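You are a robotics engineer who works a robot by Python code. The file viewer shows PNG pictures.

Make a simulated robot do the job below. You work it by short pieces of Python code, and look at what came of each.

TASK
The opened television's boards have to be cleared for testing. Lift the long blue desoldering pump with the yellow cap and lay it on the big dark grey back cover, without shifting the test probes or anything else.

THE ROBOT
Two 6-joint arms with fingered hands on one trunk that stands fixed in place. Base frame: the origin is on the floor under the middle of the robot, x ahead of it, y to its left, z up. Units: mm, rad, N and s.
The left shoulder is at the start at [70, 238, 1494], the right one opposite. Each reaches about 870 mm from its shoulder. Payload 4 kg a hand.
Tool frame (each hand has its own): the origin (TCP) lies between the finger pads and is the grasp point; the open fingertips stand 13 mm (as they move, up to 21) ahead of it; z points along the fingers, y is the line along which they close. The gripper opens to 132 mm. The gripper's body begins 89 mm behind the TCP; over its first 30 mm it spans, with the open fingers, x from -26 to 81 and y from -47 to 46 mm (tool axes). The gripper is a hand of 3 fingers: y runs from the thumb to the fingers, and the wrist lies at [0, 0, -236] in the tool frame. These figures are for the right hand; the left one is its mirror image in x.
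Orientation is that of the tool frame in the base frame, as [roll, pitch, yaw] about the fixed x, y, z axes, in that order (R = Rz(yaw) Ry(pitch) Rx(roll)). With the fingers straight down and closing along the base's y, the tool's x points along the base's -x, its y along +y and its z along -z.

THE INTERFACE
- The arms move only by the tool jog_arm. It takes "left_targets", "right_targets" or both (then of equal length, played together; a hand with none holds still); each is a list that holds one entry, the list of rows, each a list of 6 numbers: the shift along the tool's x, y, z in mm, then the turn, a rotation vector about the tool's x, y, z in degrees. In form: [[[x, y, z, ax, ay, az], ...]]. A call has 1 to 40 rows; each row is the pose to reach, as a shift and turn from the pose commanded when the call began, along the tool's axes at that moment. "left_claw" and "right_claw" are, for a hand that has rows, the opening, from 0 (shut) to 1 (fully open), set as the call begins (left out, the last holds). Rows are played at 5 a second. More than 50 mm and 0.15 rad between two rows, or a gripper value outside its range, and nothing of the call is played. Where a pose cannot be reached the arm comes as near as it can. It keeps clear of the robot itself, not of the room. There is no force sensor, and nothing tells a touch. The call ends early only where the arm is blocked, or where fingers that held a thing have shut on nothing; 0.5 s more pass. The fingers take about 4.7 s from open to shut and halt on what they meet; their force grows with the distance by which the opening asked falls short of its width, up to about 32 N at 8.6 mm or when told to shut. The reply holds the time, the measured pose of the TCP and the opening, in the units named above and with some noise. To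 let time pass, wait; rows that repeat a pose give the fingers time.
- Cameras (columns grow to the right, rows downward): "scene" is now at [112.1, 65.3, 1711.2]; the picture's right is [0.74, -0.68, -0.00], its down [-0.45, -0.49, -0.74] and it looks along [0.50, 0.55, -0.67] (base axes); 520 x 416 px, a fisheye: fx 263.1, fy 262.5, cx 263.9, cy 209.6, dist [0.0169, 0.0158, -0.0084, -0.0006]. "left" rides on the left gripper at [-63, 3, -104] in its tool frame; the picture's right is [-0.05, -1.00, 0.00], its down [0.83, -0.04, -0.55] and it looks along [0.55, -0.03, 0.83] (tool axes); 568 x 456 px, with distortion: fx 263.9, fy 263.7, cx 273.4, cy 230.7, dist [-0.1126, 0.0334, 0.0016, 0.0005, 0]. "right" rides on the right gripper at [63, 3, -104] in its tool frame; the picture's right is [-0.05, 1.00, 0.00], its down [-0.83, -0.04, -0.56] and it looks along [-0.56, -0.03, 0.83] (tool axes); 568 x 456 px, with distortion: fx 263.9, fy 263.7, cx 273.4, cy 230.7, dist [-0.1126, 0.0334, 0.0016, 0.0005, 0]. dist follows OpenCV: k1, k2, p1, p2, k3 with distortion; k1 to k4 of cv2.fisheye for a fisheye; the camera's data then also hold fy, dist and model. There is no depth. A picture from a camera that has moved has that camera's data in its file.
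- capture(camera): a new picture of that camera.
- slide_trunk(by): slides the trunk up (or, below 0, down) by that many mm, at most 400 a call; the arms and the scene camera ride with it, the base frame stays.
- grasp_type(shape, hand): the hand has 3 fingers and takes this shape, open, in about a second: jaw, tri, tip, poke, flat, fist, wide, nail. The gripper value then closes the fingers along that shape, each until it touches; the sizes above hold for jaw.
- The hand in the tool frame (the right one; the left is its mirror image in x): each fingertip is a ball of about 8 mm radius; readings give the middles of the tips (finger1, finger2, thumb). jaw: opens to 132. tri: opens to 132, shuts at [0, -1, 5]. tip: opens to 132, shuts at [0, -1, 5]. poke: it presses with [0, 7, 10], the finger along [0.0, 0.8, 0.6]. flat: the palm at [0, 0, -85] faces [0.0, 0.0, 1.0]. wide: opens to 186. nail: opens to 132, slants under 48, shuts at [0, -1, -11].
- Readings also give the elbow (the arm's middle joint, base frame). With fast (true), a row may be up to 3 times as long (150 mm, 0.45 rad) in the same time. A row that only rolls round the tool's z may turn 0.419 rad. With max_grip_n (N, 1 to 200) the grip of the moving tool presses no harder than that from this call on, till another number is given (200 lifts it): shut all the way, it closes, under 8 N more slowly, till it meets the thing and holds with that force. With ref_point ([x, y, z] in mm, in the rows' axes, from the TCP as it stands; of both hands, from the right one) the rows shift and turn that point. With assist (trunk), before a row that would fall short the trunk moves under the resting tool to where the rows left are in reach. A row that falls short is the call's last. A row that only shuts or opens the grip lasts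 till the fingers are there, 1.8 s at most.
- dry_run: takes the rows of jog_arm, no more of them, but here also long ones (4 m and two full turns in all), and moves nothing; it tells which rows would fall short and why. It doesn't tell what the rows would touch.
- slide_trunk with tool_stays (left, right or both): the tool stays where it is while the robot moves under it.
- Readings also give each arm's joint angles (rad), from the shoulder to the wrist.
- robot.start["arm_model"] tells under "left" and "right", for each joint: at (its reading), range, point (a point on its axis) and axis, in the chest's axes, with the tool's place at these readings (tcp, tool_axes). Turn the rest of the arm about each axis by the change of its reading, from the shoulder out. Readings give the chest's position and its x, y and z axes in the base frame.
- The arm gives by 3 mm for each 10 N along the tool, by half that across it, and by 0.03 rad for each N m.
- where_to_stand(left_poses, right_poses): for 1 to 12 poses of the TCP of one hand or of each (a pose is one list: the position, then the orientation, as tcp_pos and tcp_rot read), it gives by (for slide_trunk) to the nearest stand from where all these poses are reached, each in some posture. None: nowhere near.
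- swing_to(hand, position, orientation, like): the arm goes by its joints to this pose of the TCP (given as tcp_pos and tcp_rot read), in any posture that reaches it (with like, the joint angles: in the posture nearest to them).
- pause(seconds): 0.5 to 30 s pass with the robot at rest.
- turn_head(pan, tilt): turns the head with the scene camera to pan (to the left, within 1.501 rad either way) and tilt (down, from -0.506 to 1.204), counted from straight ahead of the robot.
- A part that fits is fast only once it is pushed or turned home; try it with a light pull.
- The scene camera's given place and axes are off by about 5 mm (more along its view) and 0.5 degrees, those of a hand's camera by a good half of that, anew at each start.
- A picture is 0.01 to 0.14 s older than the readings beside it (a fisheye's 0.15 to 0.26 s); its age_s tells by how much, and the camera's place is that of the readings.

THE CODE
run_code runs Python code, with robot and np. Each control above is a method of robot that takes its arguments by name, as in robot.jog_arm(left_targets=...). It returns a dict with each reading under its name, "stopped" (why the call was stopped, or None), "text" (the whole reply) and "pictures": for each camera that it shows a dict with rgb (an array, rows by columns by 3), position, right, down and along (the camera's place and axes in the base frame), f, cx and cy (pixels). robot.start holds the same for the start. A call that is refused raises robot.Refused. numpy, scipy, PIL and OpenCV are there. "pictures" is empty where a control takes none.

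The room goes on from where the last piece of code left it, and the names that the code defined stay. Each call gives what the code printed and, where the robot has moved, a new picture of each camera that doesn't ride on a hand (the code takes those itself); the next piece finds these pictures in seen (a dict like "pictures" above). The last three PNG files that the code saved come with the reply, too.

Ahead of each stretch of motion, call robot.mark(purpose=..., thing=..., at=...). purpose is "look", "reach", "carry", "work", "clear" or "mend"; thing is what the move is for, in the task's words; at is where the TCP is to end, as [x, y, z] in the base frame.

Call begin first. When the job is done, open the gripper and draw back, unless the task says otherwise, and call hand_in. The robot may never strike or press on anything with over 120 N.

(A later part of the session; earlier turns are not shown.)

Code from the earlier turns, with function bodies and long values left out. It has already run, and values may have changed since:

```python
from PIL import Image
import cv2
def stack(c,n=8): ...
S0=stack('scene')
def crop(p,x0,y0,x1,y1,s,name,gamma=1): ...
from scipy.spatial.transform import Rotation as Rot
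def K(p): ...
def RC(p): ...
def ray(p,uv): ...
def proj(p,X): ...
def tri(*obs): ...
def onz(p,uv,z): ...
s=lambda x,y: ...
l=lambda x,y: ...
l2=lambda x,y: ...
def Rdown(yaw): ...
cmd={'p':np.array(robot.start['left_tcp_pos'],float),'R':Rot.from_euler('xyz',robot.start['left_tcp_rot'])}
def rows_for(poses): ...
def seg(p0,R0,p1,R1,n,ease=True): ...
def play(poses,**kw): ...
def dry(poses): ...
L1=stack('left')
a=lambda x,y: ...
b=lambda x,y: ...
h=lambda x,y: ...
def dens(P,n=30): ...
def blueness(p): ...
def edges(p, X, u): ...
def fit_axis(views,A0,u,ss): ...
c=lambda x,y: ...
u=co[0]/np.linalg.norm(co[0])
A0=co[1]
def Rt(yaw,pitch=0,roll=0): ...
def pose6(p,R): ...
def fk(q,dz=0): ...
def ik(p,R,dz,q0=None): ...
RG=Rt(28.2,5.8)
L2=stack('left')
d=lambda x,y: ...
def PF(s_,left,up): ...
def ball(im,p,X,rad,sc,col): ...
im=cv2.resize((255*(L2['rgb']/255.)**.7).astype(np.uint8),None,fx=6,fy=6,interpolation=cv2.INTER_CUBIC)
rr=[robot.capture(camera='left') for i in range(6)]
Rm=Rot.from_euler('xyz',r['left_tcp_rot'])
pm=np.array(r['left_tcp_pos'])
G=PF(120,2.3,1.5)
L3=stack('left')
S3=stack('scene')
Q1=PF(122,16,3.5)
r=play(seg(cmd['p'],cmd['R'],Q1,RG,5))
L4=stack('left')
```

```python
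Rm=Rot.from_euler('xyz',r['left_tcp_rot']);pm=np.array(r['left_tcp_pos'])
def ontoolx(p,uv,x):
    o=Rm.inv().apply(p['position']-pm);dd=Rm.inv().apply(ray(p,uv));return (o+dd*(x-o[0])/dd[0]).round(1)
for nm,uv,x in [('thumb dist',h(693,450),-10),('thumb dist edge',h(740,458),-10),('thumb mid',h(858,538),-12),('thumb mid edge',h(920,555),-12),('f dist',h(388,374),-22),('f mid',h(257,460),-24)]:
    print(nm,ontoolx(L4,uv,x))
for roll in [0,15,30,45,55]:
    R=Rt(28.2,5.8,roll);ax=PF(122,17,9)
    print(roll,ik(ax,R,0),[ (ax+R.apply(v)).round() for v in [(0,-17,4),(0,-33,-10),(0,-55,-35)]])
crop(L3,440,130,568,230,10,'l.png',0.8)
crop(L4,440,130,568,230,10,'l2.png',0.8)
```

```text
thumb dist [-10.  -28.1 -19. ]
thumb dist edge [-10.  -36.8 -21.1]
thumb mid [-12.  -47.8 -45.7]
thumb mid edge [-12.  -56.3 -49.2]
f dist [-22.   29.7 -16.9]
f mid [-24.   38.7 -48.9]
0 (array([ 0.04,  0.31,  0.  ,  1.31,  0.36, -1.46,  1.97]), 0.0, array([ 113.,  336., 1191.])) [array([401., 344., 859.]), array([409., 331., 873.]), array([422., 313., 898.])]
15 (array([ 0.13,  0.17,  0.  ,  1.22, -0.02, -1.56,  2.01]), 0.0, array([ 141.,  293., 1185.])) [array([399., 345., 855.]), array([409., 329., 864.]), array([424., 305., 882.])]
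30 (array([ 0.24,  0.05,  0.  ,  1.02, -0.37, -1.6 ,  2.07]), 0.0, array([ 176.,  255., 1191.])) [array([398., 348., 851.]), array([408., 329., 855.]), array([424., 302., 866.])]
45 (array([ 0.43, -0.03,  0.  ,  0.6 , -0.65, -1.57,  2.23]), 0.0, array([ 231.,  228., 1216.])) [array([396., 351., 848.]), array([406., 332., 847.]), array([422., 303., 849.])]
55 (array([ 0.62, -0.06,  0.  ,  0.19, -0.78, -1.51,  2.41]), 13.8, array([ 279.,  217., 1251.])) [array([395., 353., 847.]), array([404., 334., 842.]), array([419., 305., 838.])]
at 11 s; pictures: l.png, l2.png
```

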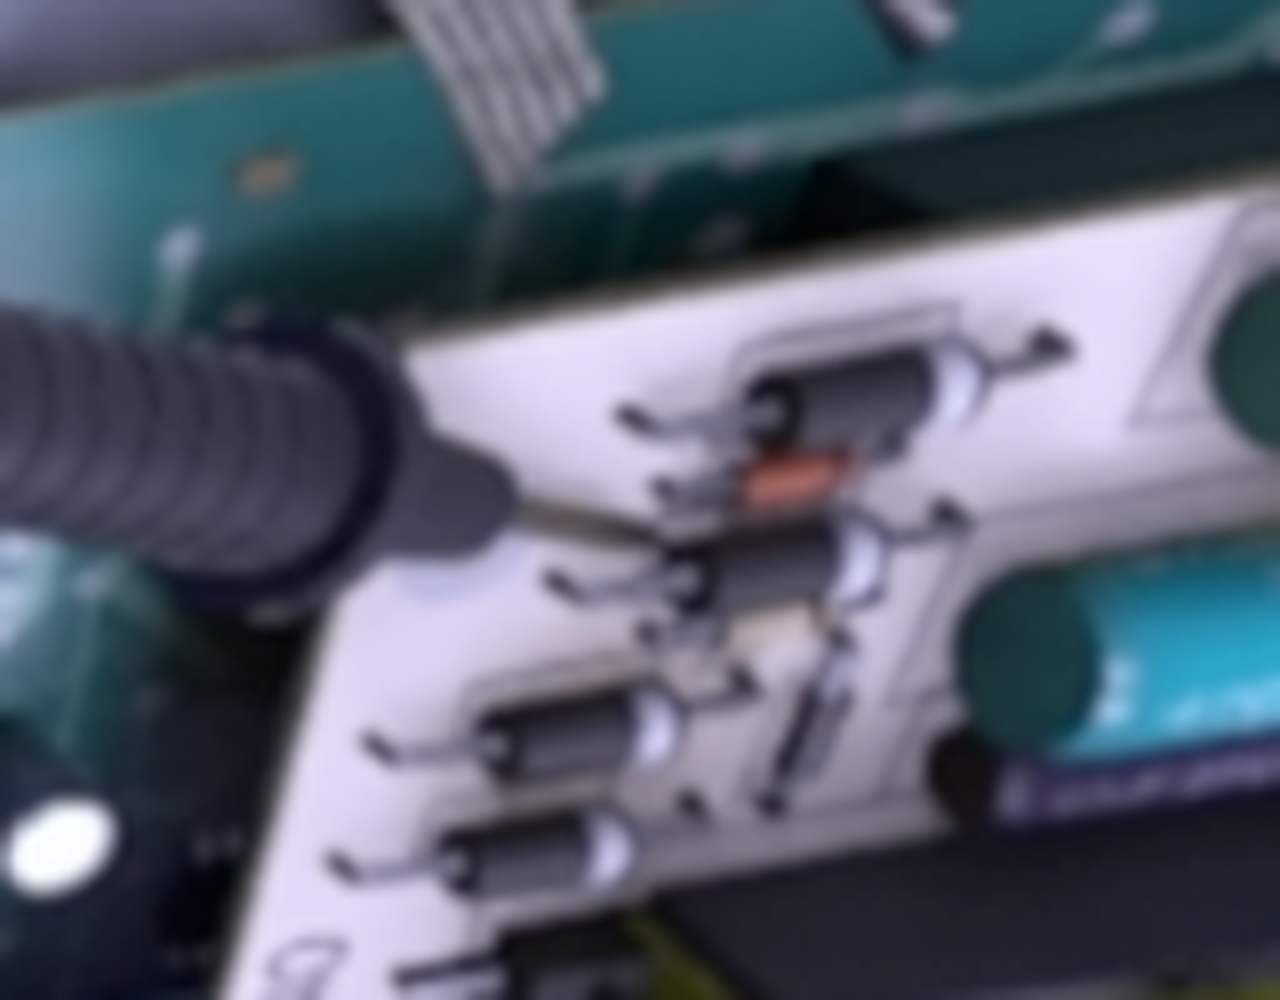

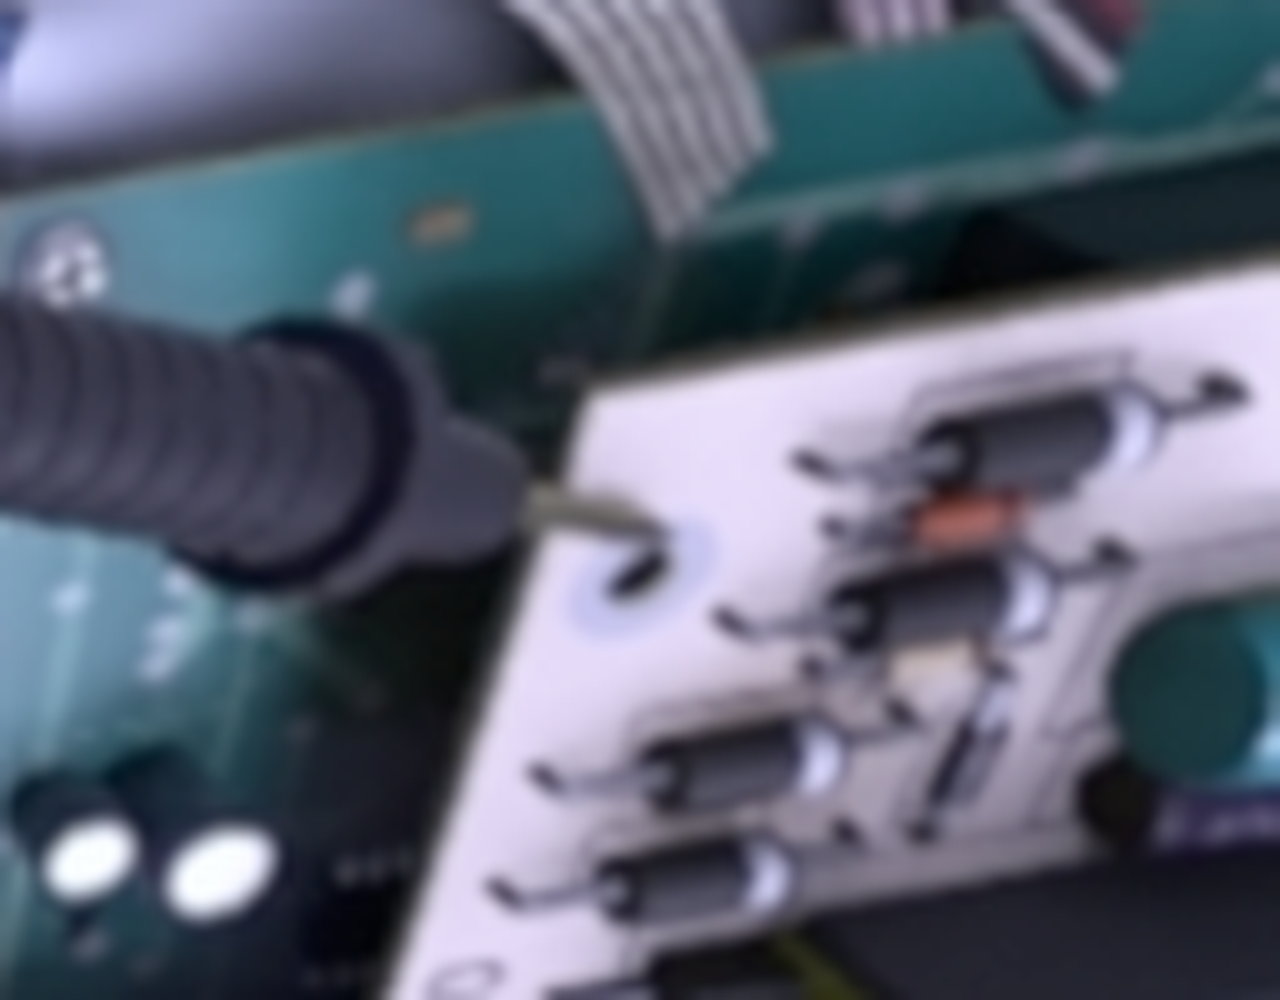

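```python
Q2=PF(122,15.5,7)
robot.mark(purpose='mend',thing='black test probe lead on the pump',at=list(map(float,Q2)))
r=play(seg(cmd['p'],cmd['R'],Q2,Rt(28.2,5.8,27),9))
L5=stack('left')
crop(L5,0,0,568,456,2,'l.png',0.8)
print('tail orig',(proj(L5,[436.5,349.5,868.3])+.5)*2,'collar orig',(proj(L5,[460.2,279.4,852.3])+.5)*2)
crop(L5,200,0,568,230,4,'l2.png',0.7)
```

```text
stopped None t 13.5 pos [394.3, 357.0, 860.3] rot [2.672, -0.1, -2.65] w 20.6 cmd [393.5 357.9 860.8]
tail orig [[667.11 335.79]] collar orig [[1111.03  470.25]]
at 13 s; pictures: scene, l.png, l2.png
```

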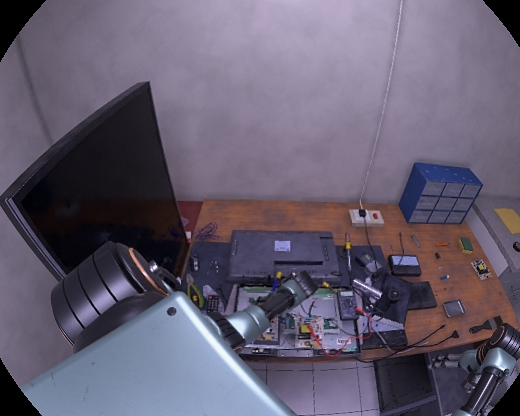

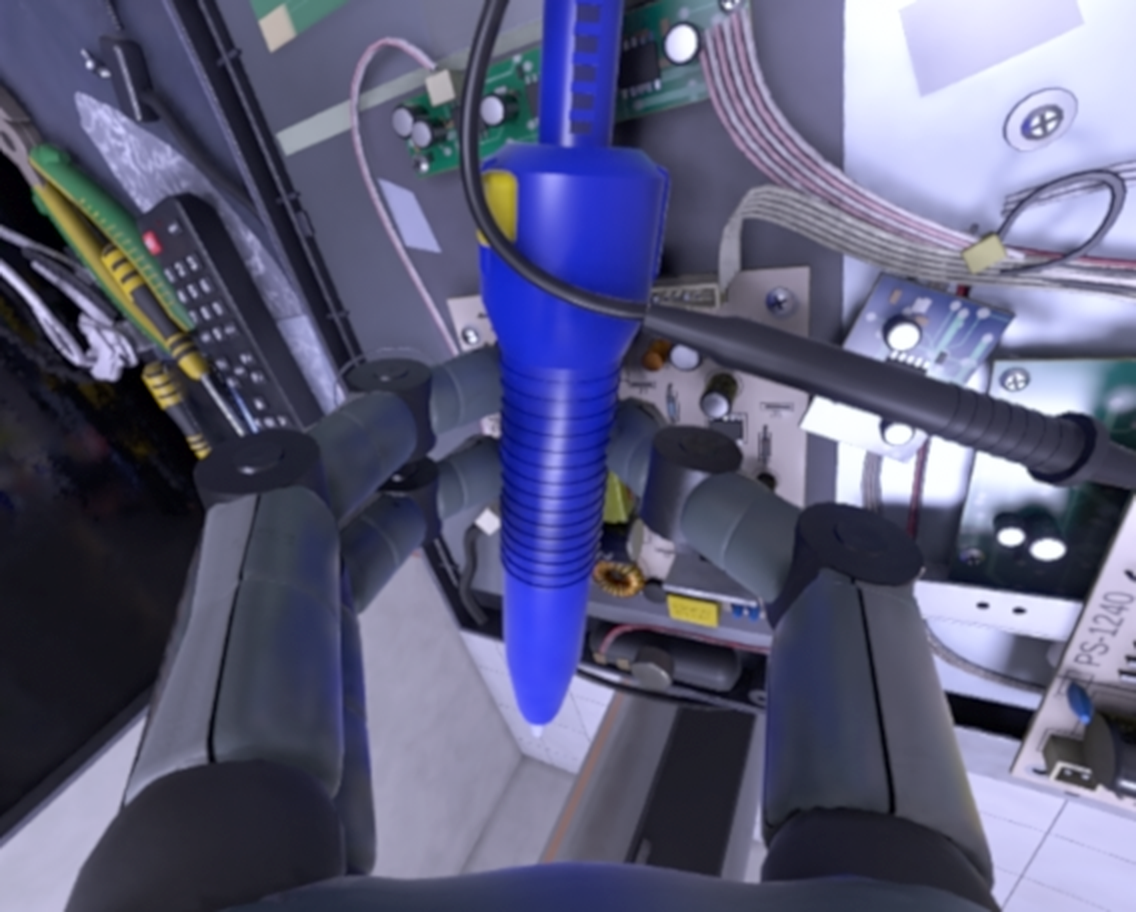

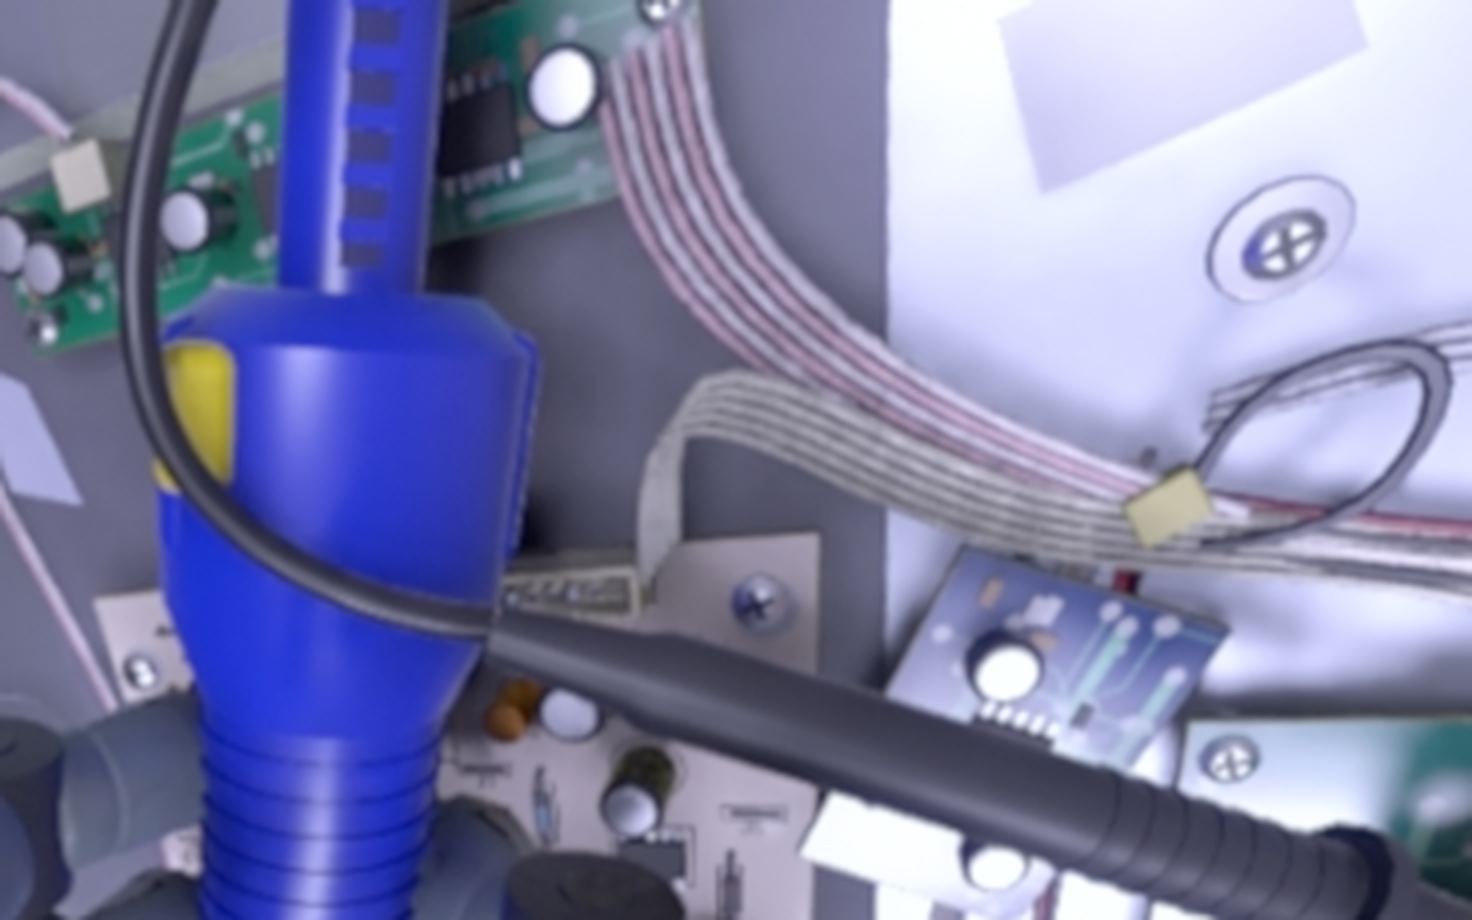

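```python
def toPF(X): return (RG.inv().apply(np.array(X)-A0)*[-1,1,-1]).round(1)
def probe(p,col,tail,z=853):
    C=onz(p,h(*col),z);dd=ray(p,h(*tail));o=p['position']
    zs=np.arange(840,890,5);T=[o+dd*(zz-o[2])/dd[2] for zz in zs]
    print('collar',C,toPF(C));[print('  tail',toPF(t),t.round(),np.linalg.norm(t-C).round(1)) for t in T]
print('orig',toPF([460.2,279.4,852.3]),toPF([436.5,349.5,868.3]),np.linalg.norm(np.array([460.2,279.4,852.3])-[436.5,349.5,868.3]))
probe(L5,(1070,447),(645,313))
print('check static',(proj(L5,[[487.2,322.3,821.5],[432.6,293.2,827.7]])+.5)*2)
print('tcp',toPF(r['left_tcp_pos']))
for uv in [(470,130),(478,210),(505,250),(550,283),(495,5)]:
    print(uv,[toPF(onz(L5,h(*uv),z)) for z in (872,878,884)])
```

```text
orig [144.5 -85.2   0.8] [155.  -12.2  17.9] 75.70799165213671
collar [459.1 287.  853. ] [147.  -78.    1.7]
  tail [148.9  -0.1 -11.2] [423. 356. 840.] 79.0
  tail [150.6  -1.5  -6. ] [425. 356. 845.] 77.0
  tail [152.2  -2.9  -0.8] [428. 355. 850.] 75.3
  tail [153.8  -4.3   4.4] [430. 355. 855.] 74.0
  tail [155.4  -5.8   9.6] [433. 355. 860.] 73.2
  tail [157.   -7.2  14.8] [436. 355. 865.] 72.7
  tail [158.6  -8.6  20. ] [438. 355. 870.] 72.7
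  tail [160.2 -10.   25.2] [441. 354. 875.] 73.2
  tail [161.9 -11.4  30.4] [443. 354. 880.] 74.0
  tail [163.5 -12.8  35.6] [446. 354. 885.] 75.3
check static [[1042.19  123.54]
 [ 898.18  436.66]]
tcp [122.4  14.3   6.5]
(470, 130) [array([183. ,  21.2,  24.5]), array([183. ,  17.1,  30.5]), array([183.1,  12.9,  36.5])]
(478, 210) [array([171.2,  20.6,  23.3]), array([172.2,  16.5,  29.4]), array([173.3,  12.5,  35.5])]
(505, 250) [array([165.4,  15.7,  22.7]), array([166.9,  12. ,  28.9]), array([168.3,   8.4,  35. ])]
(550, 283) [array([161.1,   7.3,  22.2]), array([163. ,   4.3,  28.5]), array([164.7,   1.3,  34.7])]
(495, 5) [array([198.2,  15.9,  26. ]), array([197.1,  12.2,  31.9]), array([195.9,   8.5,  37.8])]
at 13 s; pictures: none, as the robot has not moved
```

```python
Q3=PF(121,19,10.5)
path=seg(cmd['p'],cmd['R'],Q3,Rt(28.2,5.8,45),8)
print(ik(Q3,Rt(28.2,5.8,45),0));dry(path)
robot.mark(purpose='mend',thing='black test probe lead on the pump',at=list(map(float,Q3)))
r=play(path)
L6=stack('left')
crop(L6,0,0,568,456,2,'l.png',0.8)
print('tail orig',(proj(L6,[436.5,349.5,868.3])+.5)*2,'collar orig',(proj(L6,[460.2,279.4,852.3])+.5)*2)
S6=stack('scene')
crop(S6,220,255,360,365,9,'s.png',0.8)
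```

```text
(array([ 0.41, -0.03,  0.  ,  0.64, -0.65, -1.58,  2.21]), 0.0, array([ 226.,  229., 1213.]))
every row is in reach
left fingertips at the last pose, as now bent (base frame): [[394.0, 380.0, 873.0], [373.0, 369.0, 875.0], [394.0, 351.0, 850.0]]
stopped None t 15.5 pos [390.0, 358.9, 864.7] rot [2.357, -0.095, -2.649] w 20.3 cmd [391.2 360.7 864.4]
tail orig [[670.07 330.72]] collar orig [[1250.58  574.02]]
at 15 s; pictures: scene, l.png, s.png
```

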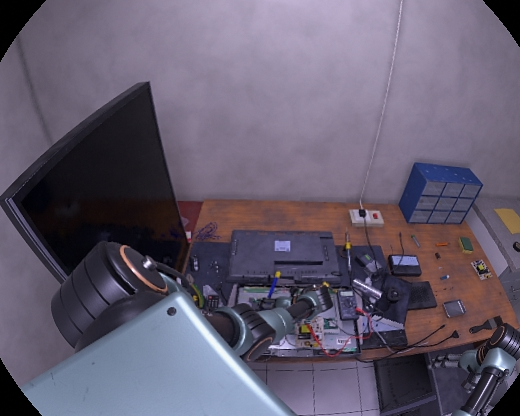

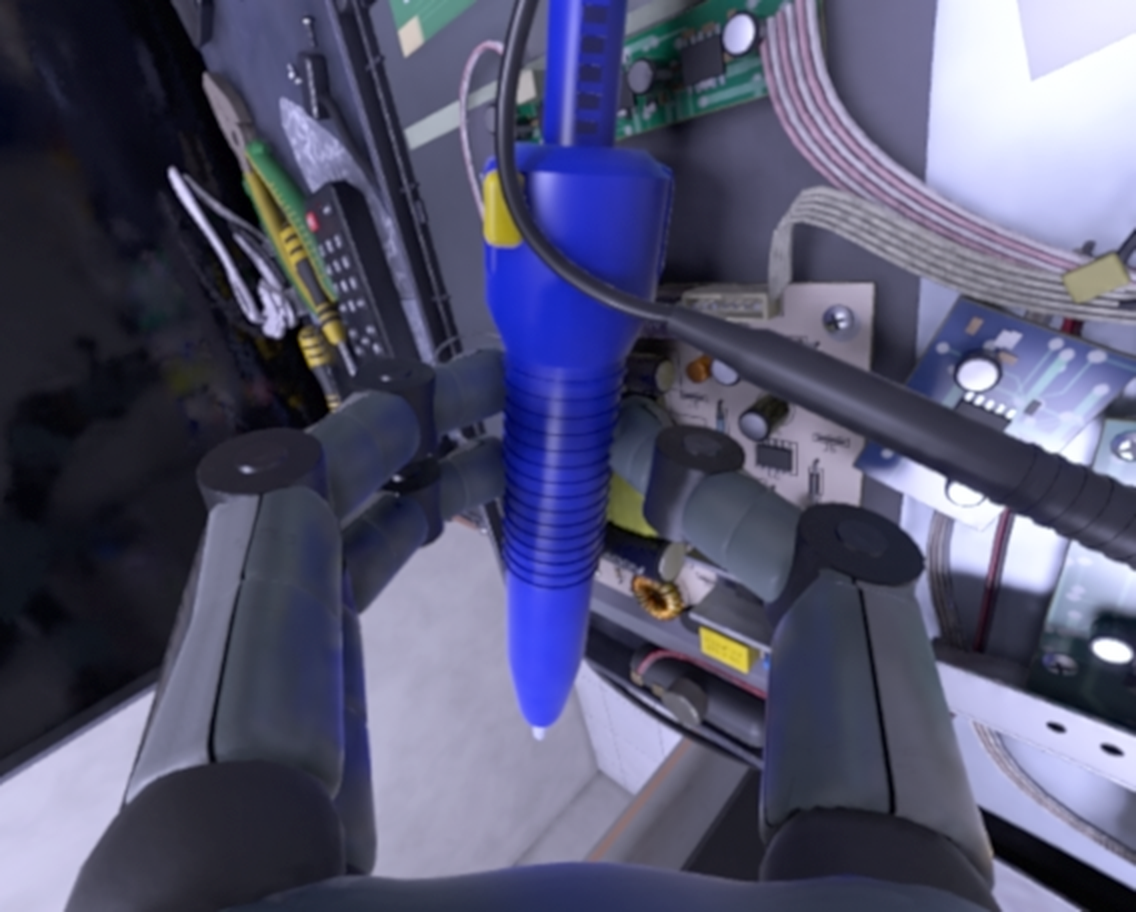

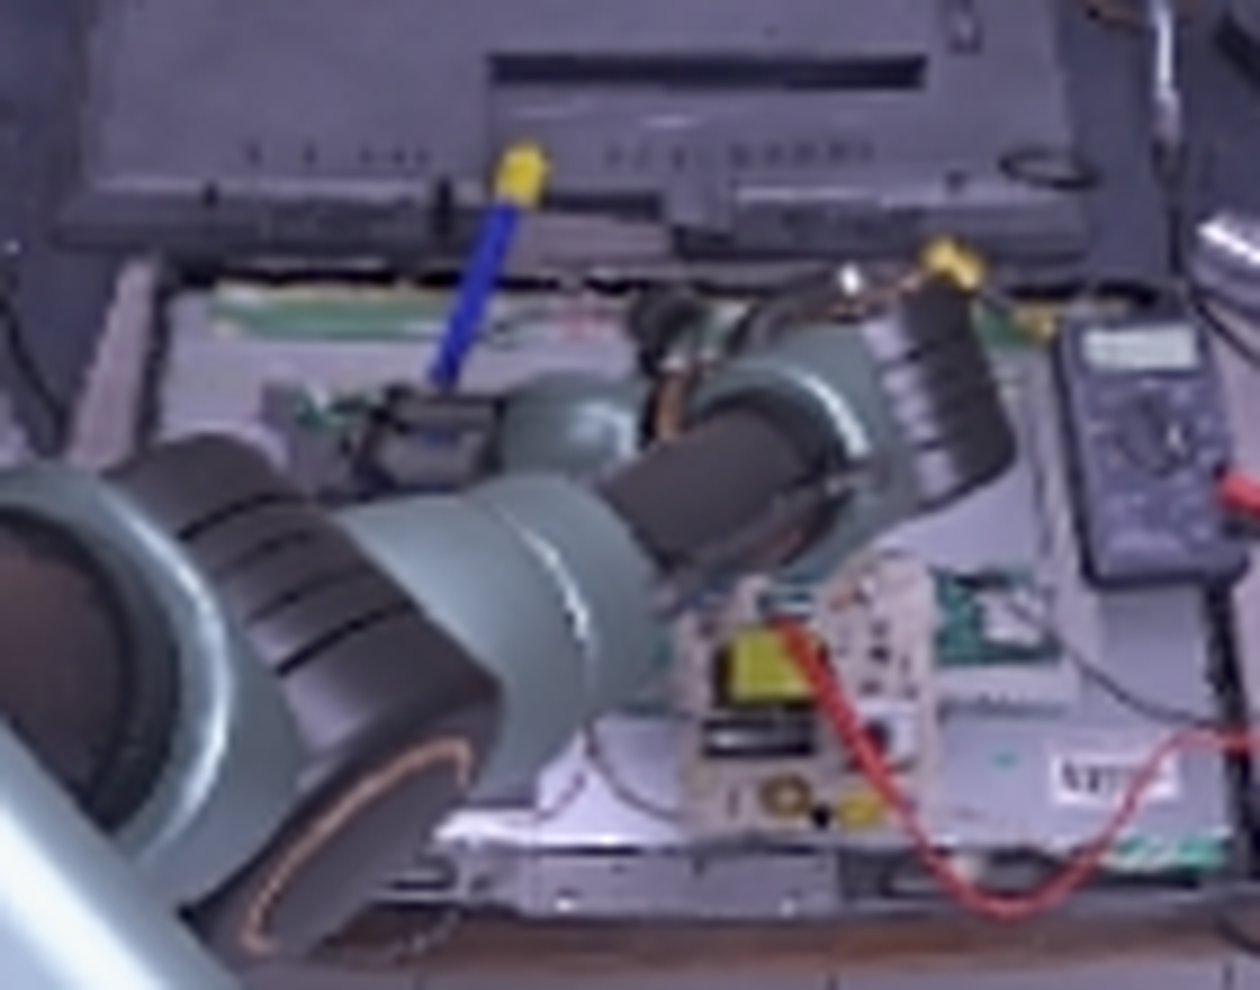

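```python
def on_axis(p,uv):
    dd=ray(p,uv);t=np.linalg.lstsq(np.c_[u,-dd],p['position']-A0,rcond=None)[0];return t[0].round(1),(A0+u*t[0]).round(1)
print('cap base',on_axis(L1,h(660,38)),on_axis(S0,s(497+32,183+13)),'cap end',on_axis(S0,s(527+32,108+13)),'nozzle',on_axis(L2,h(531,597)))
Q4=PF(122,31,10.5)
path=seg(cmd['p'],cmd['R'],Q4,Rt(28.2,3.0,47),8)
print(ik(Q4,Rt(28.2,3,47),0))
robot.mark(purpose='carry',thing='blue desoldering pump',at=list(map(float,Q4)))
r=play(path)
L7=stack('left')
crop(L7,0,0,568,456,2,'l.png',0.8)
print('tail orig',(proj(L7,[436.5,349.5,868.3])+.5)*2,'collar orig',(proj(L7,[460.2,279.4,852.3])+.5)*2)
```

```text
cap base (np.float64(290.1), array([547.4, 423.1, 836.9])) (np.float64(287.2), array([544.9, 421.8, 837.2])) cap end (np.float64(321.3), array([574.8, 437.8, 833.7])) nozzle (np.float64(-11.3), array([283.3, 281.2, 867.3]))
(array([ 0.38, -0.02,  0.  ,  0.67, -0.69, -1.57,  2.25]), 0.0, array([ 217.,  230., 1208.]))
stopped None t 17.4 pos [385.8, 370.0, 863.6] rot [2.324, -0.053, -2.645] w 20.3 cmd [386.5 371.7 864.3]
tail orig [[724.84 355.88]] collar orig [[1516.95  692.27]]
at 18 s; pictures: scene, l.png
```

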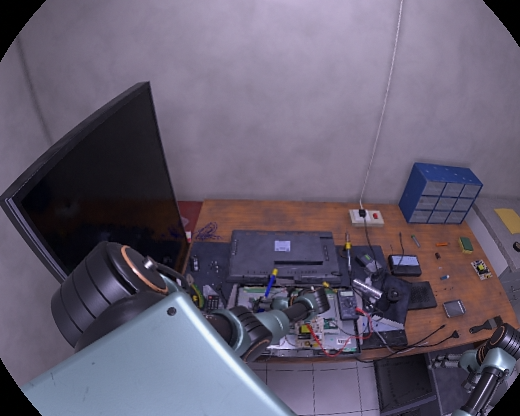

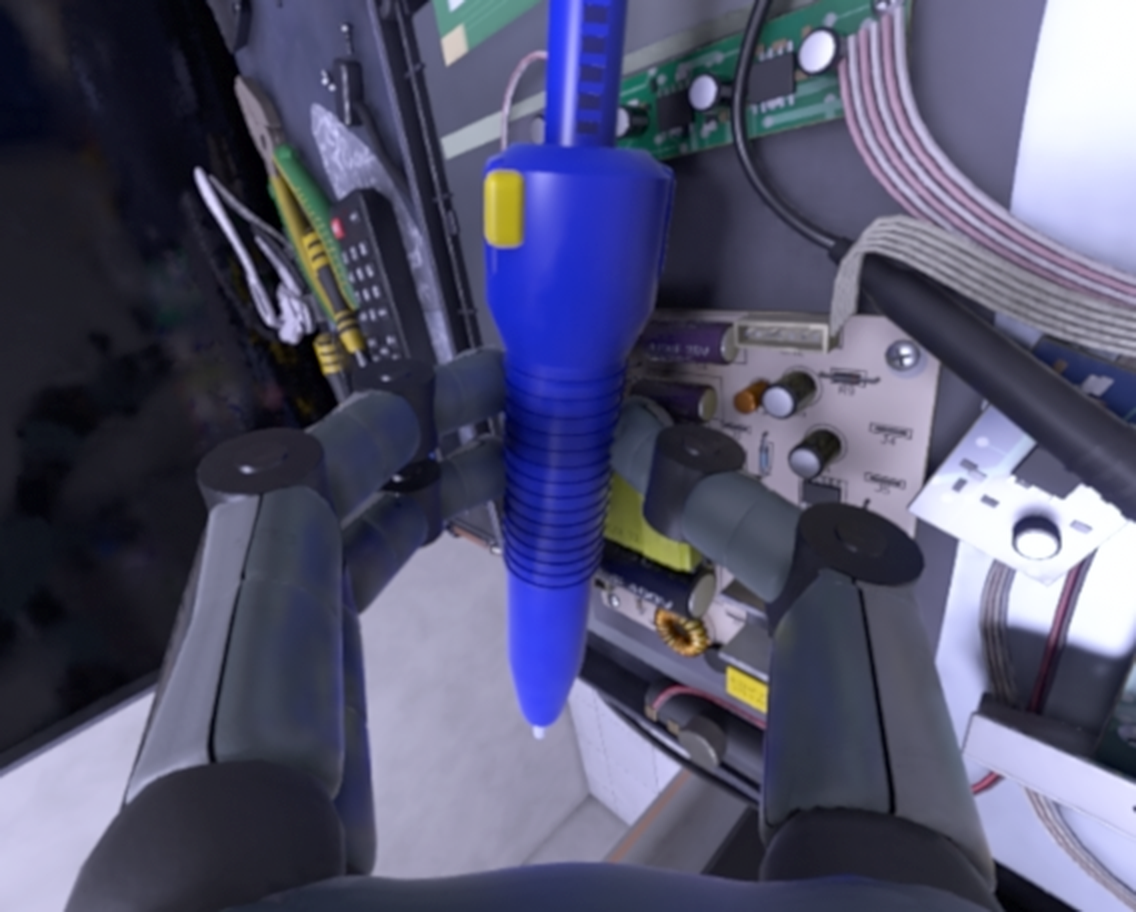

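```python
for z in (825,830): print('tail',onz(L7,h(838,247),z),toPF(onz(L7,h(838,247),z)),'lead apex',toPF(onz(L7,h(740,110),z+3)))
Q5=np.array([415,392,935.])
path=seg(cmd['p'],cmd['R'],Q5,Rt(24,0,12),9)
# rise first, then drift forward
p0=cmd['p'].copy()
path=[(np.r_[p0[:2]+(Q5-p0)[:2]*((p[2]-p0[2])/(Q5[2]-p0[2]))**2,p[2]],R) for p,R in path]
robot.mark(purpose='carry',thing='blue desoldering pump',at=list(map(float,Q5)))
r=play(path)
L8=stack('left')
crop(L8,0,0,568,456,2,'l.png',0.8)
print('tail orig',(proj(L8,[436.5,349.5,868.3])+.5)*2,'collar orig',(proj(L8,[460.2,279.4,852.3])+.5)*2)
S8=stack('scene')
crop(S8,220,225,360,365,9,'s.png',0.8)
crop(L8,320,90,520,230,7,'l2.png',0.7)
```

```text
tail [443.1 356.6 825. ] [168.5  -9.1 -24.2] lead apex [189.5  14.9 -19.1]
tail [444.7 355.6 830. ] [168.9 -10.7 -19.2] lead apex [189.   12.1 -14.1]
stopped None t 19.7 pos [411.7, 391.3, 935.4] rot [2.93, 0.002, -2.724] w 20.3 cmd [415. 392. 935.]
tail orig [[730.29 347.69]] collar orig [[932.73 381.91]]
at 20 s; pictures: scene, l.png, s.png, l2.png
```

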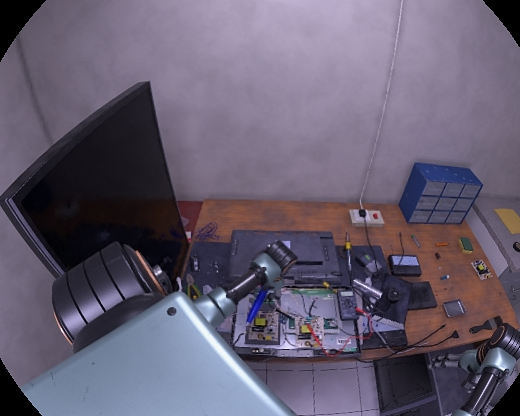

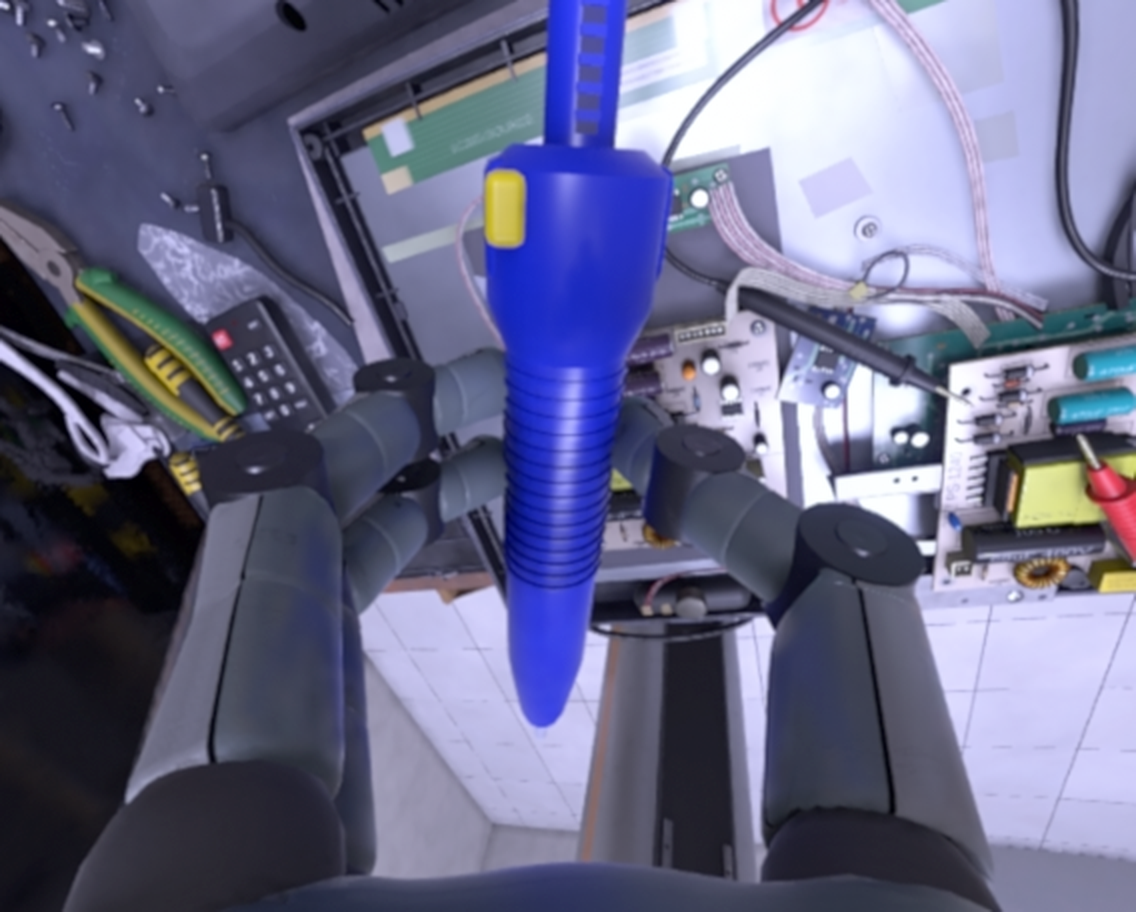

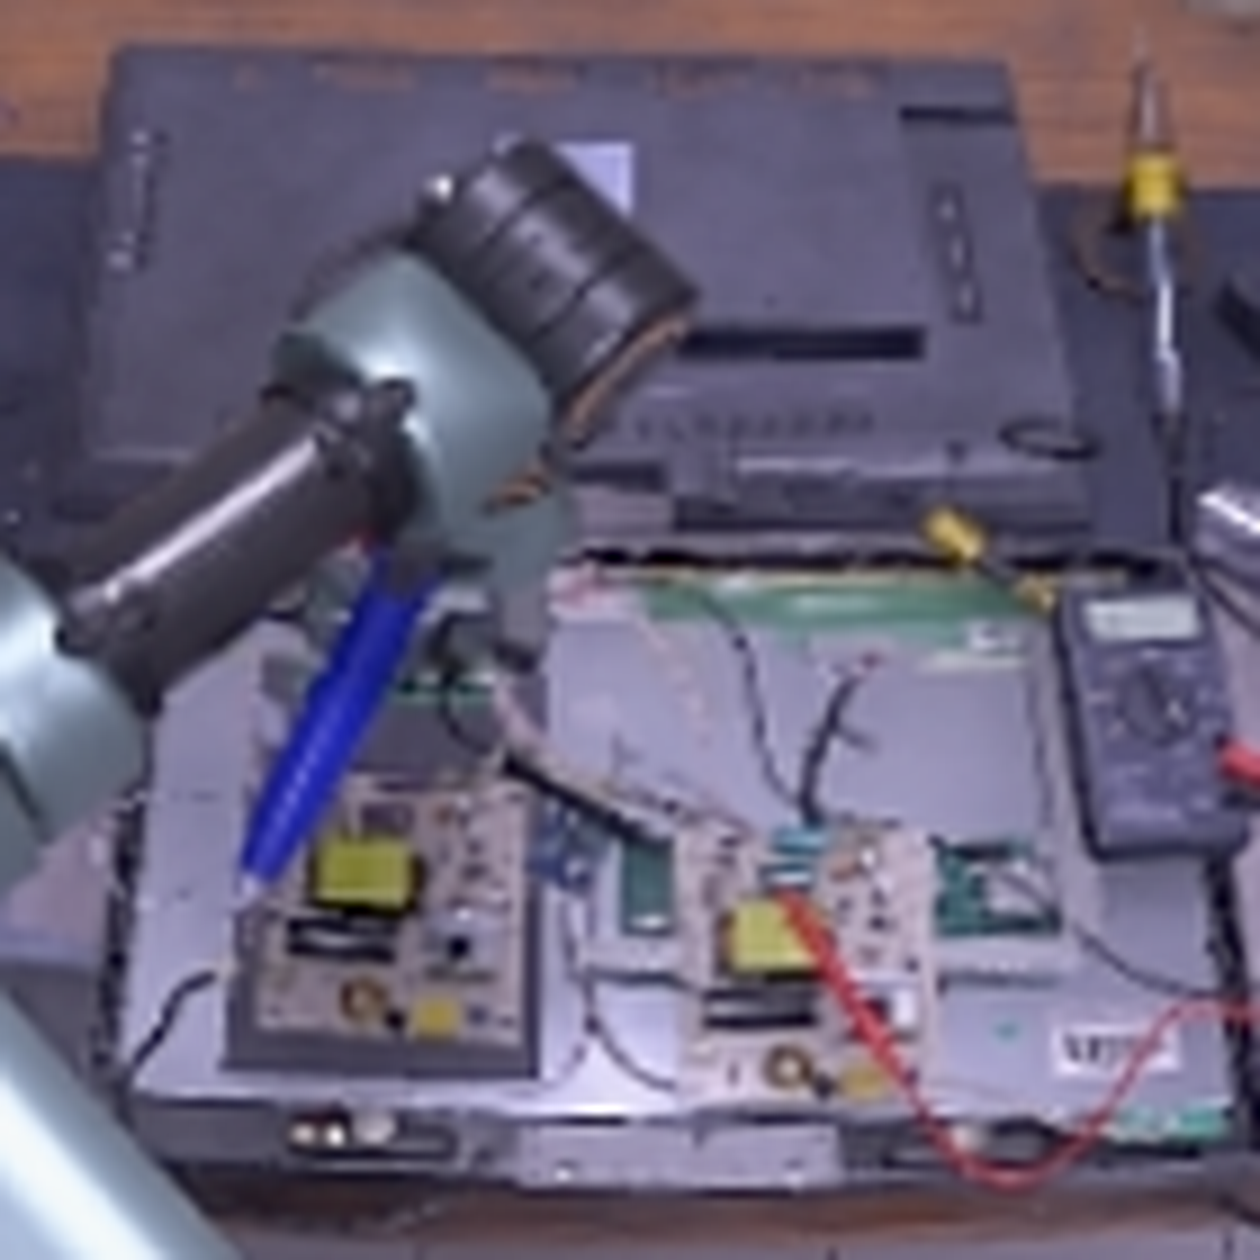

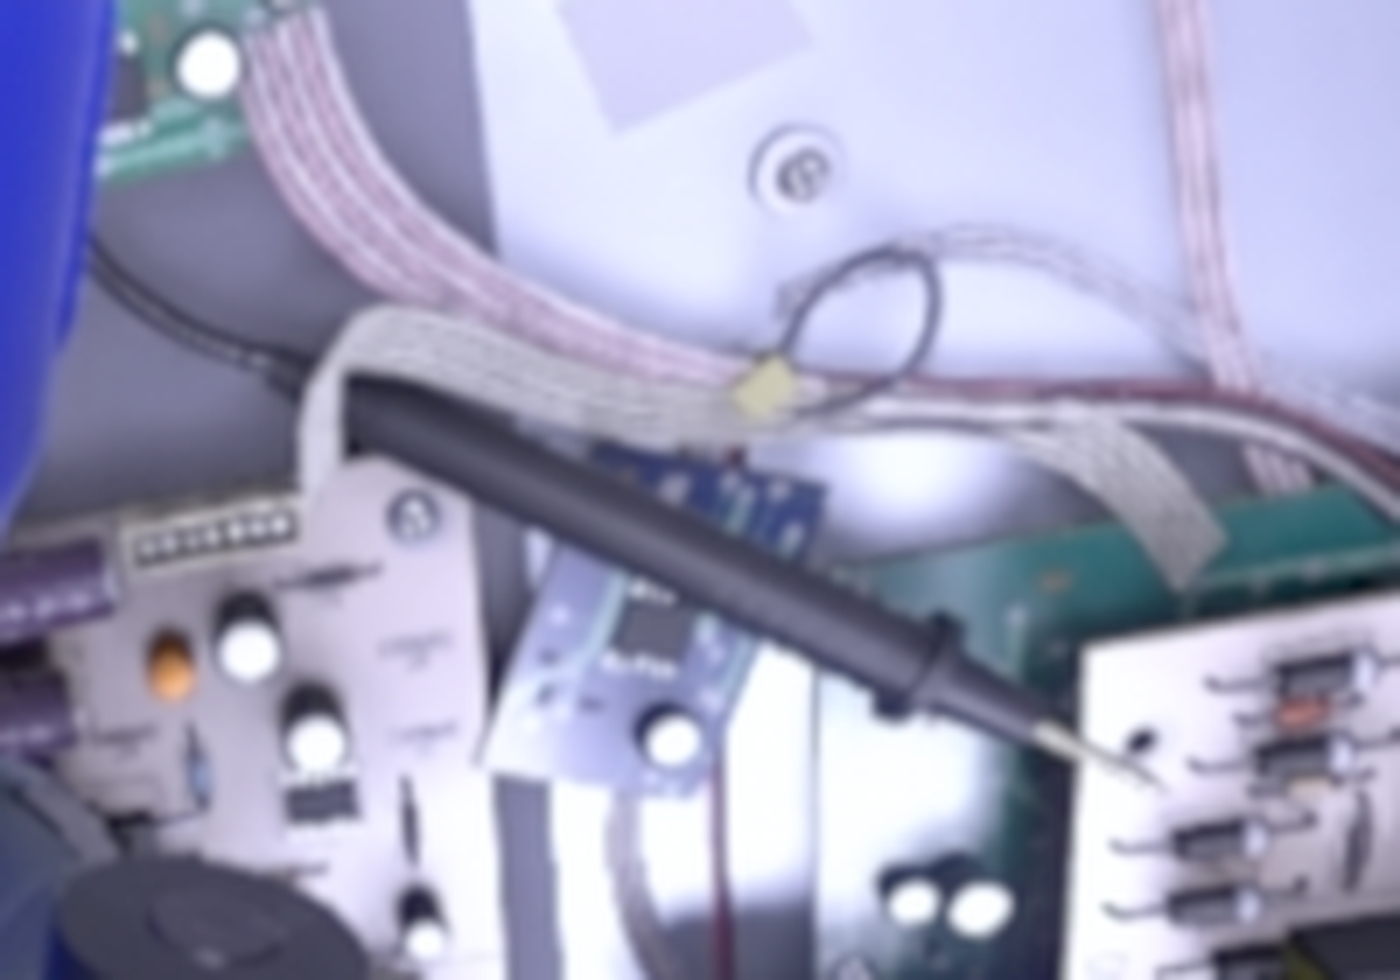

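```python
e=lambda x,y:(320+x/7-.5,90+y/7-.5)
T,err=tri((L7,h(838,247)),(L8,e(275,368)));print('tail',T,err)
v0=np.array([460.2,279.4,852.3])-[436.5,349.5,868.3]
for z in (833,836,839,842):
    C=onz(L8,e(918,668),z);v=C-T;print(C,np.linalg.norm(v).round(1),np.degrees(np.arccos(v@v0/np.linalg.norm(v)/np.linalg.norm(v0))).round(1))
C0=np.array([412,575.]);E1=np.array([.713,-.701]);E2=np.array([.701,.713])
for pl,yaw in [([585,547],-22),([590,555],-28)]:
    dv=np.array([np.cos(np.radians(yaw)),np.sin(np.radians(yaw))])
    print([ (((np.array(pl)+dv*k-C0)@E1).round(),((np.array(pl)+dv*k-C0)@E2).round()) for k in (-132,0,45,200)])
    for dz in (-150,-180,-200):
        print(dz,ik(np.r_[pl,856],Rt(yaw,-2.5,10),dz),ik(np.r_[pl,915],Rt(yaw,-2.5,10),dz))
for dz in (0,-150,-180,-200): print(dz,ik(cmd['p'],cmd['R'],dz),ik(np.array([530,500,945]),Rt(-8,-2,11),dz))
```

```text
tail [444.  356.2 827.3] [0.2, 0.2]
[455.4 279.6 833. ] 77.7 19.3
[455.7 281.3 836. ] 76.3 21.1
[456.1 283.1 839. ] 75.0 23.1
[456.4 284.8 842. ] 73.9 25.2
[(np.float64(21.0), np.float64(51.0)), (np.float64(143.0), np.float64(101.0)), (np.float64(185.0), np.float64(119.0)), (np.float64(328.0), np.float64(178.0))]
-150 (array([ 0.7 ,  0.49,  0.  ,  0.7 ,  0.27, -1.32,  0.84]), 0.0, array([ 274.,  390., 1147.])) (array([ 0.67,  0.54,  0.  ,  0.93,  0.31, -1.51,  0.87]), 0.0, array([ 263.,  403., 1147.]))
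-180 (array([ 0.67,  0.52,  0.  ,  0.83,  0.29, -1.43,  0.86]), 0.0, array([ 267.,  397., 1115.])) (array([ 0.67,  0.56,  0.  ,  1.  ,  0.33, -1.6 ,  0.88]), 0.0, array([ 262.,  409., 1121.]))
-200 (array([ 0.67,  0.53,  0.  ,  0.9 ,  0.31, -1.49,  0.87]), 0.0, array([ 264.,  401., 1096.])) (array([ 0.68,  0.58,  0.  ,  1.04,  0.34, -1.65,  0.89]), 0.0, array([ 263.,  412., 1105.]))
[(np.float64(14.0), np.float64(73.0)), (np.float64(141.0), np.float64(111.0)), (np.float64(184.0), np.float64(123.0)), (np.float64(333.0), np.float64(167.0))]
-150 (array([ 0.74,  0.5 ,  0.  ,  0.62,  0.29, -1.28,  0.7 ]), 0.0, array([ 282.,  392., 1157.])) (array([ 0.69,  0.55,  0.  ,  0.87,  0.33, -1.48,  0.74]), 0.0, array([ 268.,  405., 1154.]))
-180 (array([ 0.71,  0.53,  0.  ,  0.77,  0.31, -1.39,  0.72]), 0.0, array([ 272.,  399., 1123.])) (array([ 0.7 ,  0.57,  0.  ,  0.95,  0.34, -1.56,  0.76]), 0.0, array([ 266.,  411., 1127.]))
-200 (array([ 0.7 ,  0.54,  0.  ,  0.84,  0.32, -1.45,  0.74]), 0.0, array([ 269.,  403., 1103.])) (array([ 0.71,  0.58,  0.  ,  0.99,  0.35, -1.62,  0.76]), 0.0, array([ 266.,  415., 1111.]))
0 (array([ 0.06,  0.3 ,  0.  ,  1.52,  0.11, -1.66,  1.96]), 0.0, array([ 119.,  333., 1191.])) (array([ 0.43,  0.43,  0.  ,  0.98,  0.22, -1.35,  1.23]), 0.0, array([ 217.,  372., 1242.]))
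-150 (array([ 0.08,  0.51,  0.  ,  1.9 ,  0.37, -2.01,  2.09]), 17.9, array([ 122.,  395., 1068.])) (array([ 0.43,  0.57,  0.  ,  1.4 ,  0.36, -1.78,  1.3 ]), 0.0, array([ 209.,  412., 1112.]))
-180 (array([ 0.06,  0.64,  0.  ,  1.98,  0.54, -2.01,  2.18]), 30.9, array([ 116.,  429., 1059.])) (array([ 0.46,  0.6 ,  0.  ,  1.45,  0.38, -1.85,  1.3 ]), 0.0, array([ 213.,  419., 1090.]))
-200 (array([ 0.06,  0.73,  0.  ,  2.03,  0.66, -2.01,  2.25]), 37.0, array([ 114.,  452., 1058.])) (array([ 0.48,  0.61,  0.  ,  1.48,  0.4 , -1.9 ,  1.31]), 0.0, array([ 217.,  423., 1076.]))
at 20 s; pictures: none, as the robot has not moved
```

```python
Q6=np.array([545,512,935.]);R6=Rt(-15,-2,11)
print(ik(Q6,R6,0),ik(Q6,R6,-160))
path=seg(cmd['p'],cmd['R'],Q6,R6,10);dry(path)
robot.mark(purpose='carry',thing='blue desoldering pump',at=[590,550,857])
r=play(path)
if r['stopped'] is None:
    r=robot.slide_trunk(by=-160,tool_stays='left');print(r['text'])
L9=stack('left');S9=stack('scene')
crop(L9,0,0,568,456,2,'l.png',0.8)
crop(S9,190,180,390,350,7,'s.png',0.8)
```

```text
(array([ 0.51,  0.43,  0.  ,  0.82,  0.23, -1.25,  1.06]), 0.0, array([ 237.,  371., 1254.])) (array([ 0.48,  0.58,  0.  ,  1.32,  0.36, -1.73,  1.14]), 0.0, array([ 219.,  413., 1109.]))
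every row is in reach
left fingertips at the last pose, as now bent (base frame): [[560.0, 525.0, 935.0], [537.0, 531.0, 935.0], [540.0, 495.0, 929.0]]
stopped None t 22.1 pos [544.1, 511.1, 934.7] rot [2.948, 0.034, 2.879] w 20.3 cmd [545. 512. 935.]
time: 25.0
left_tcp_pos: [544.1, 511.0, 935.1]
left_tcp_rot: [2.946, 0.034, 2.88]
left_width: 20.3
left_shape: jaw
left_fingertips: [[-11.3, 17.1, 4.5], [11.6, 17.2, 4.6], [0.1, -18.5, 4.4]]
left_joint angles: [0.459, 0.586, 0.0, 1.356, 0.372, -1.737, 1.154]
left_elbow: [215.7, 415.3, 1111.6]
right_tcp_pos: [543.3, -236.4, 870.9]
right_tcp_rot: [-3.14, -0.003, -3.141]
right_width: 131.9
right_shape: jaw
right_fingertips: [[11.9, 73.9, 4.4], [-12.0, 74.2, 5.4], [0.0, -75.4, 3.9]]
right_joint angles: [0.424, -0.002, 0.0, 1.417, -0.002, -1.841, -1.571]
right_elbow: [228.9, -236.5, 1054.7]
trunk travel left (down, up): [-780.0, 160.0]
chest position: [3.9, 1.4, 1333.6]
chest axes: [[1.0, 0.0, -0.003], [0.0, 1.0, -0.001], [0.003, 0.001, 1.0]]
head pan, tilt: [0.827, 0.731]
at 25 s; pictures: scene, l.png, s.png
```

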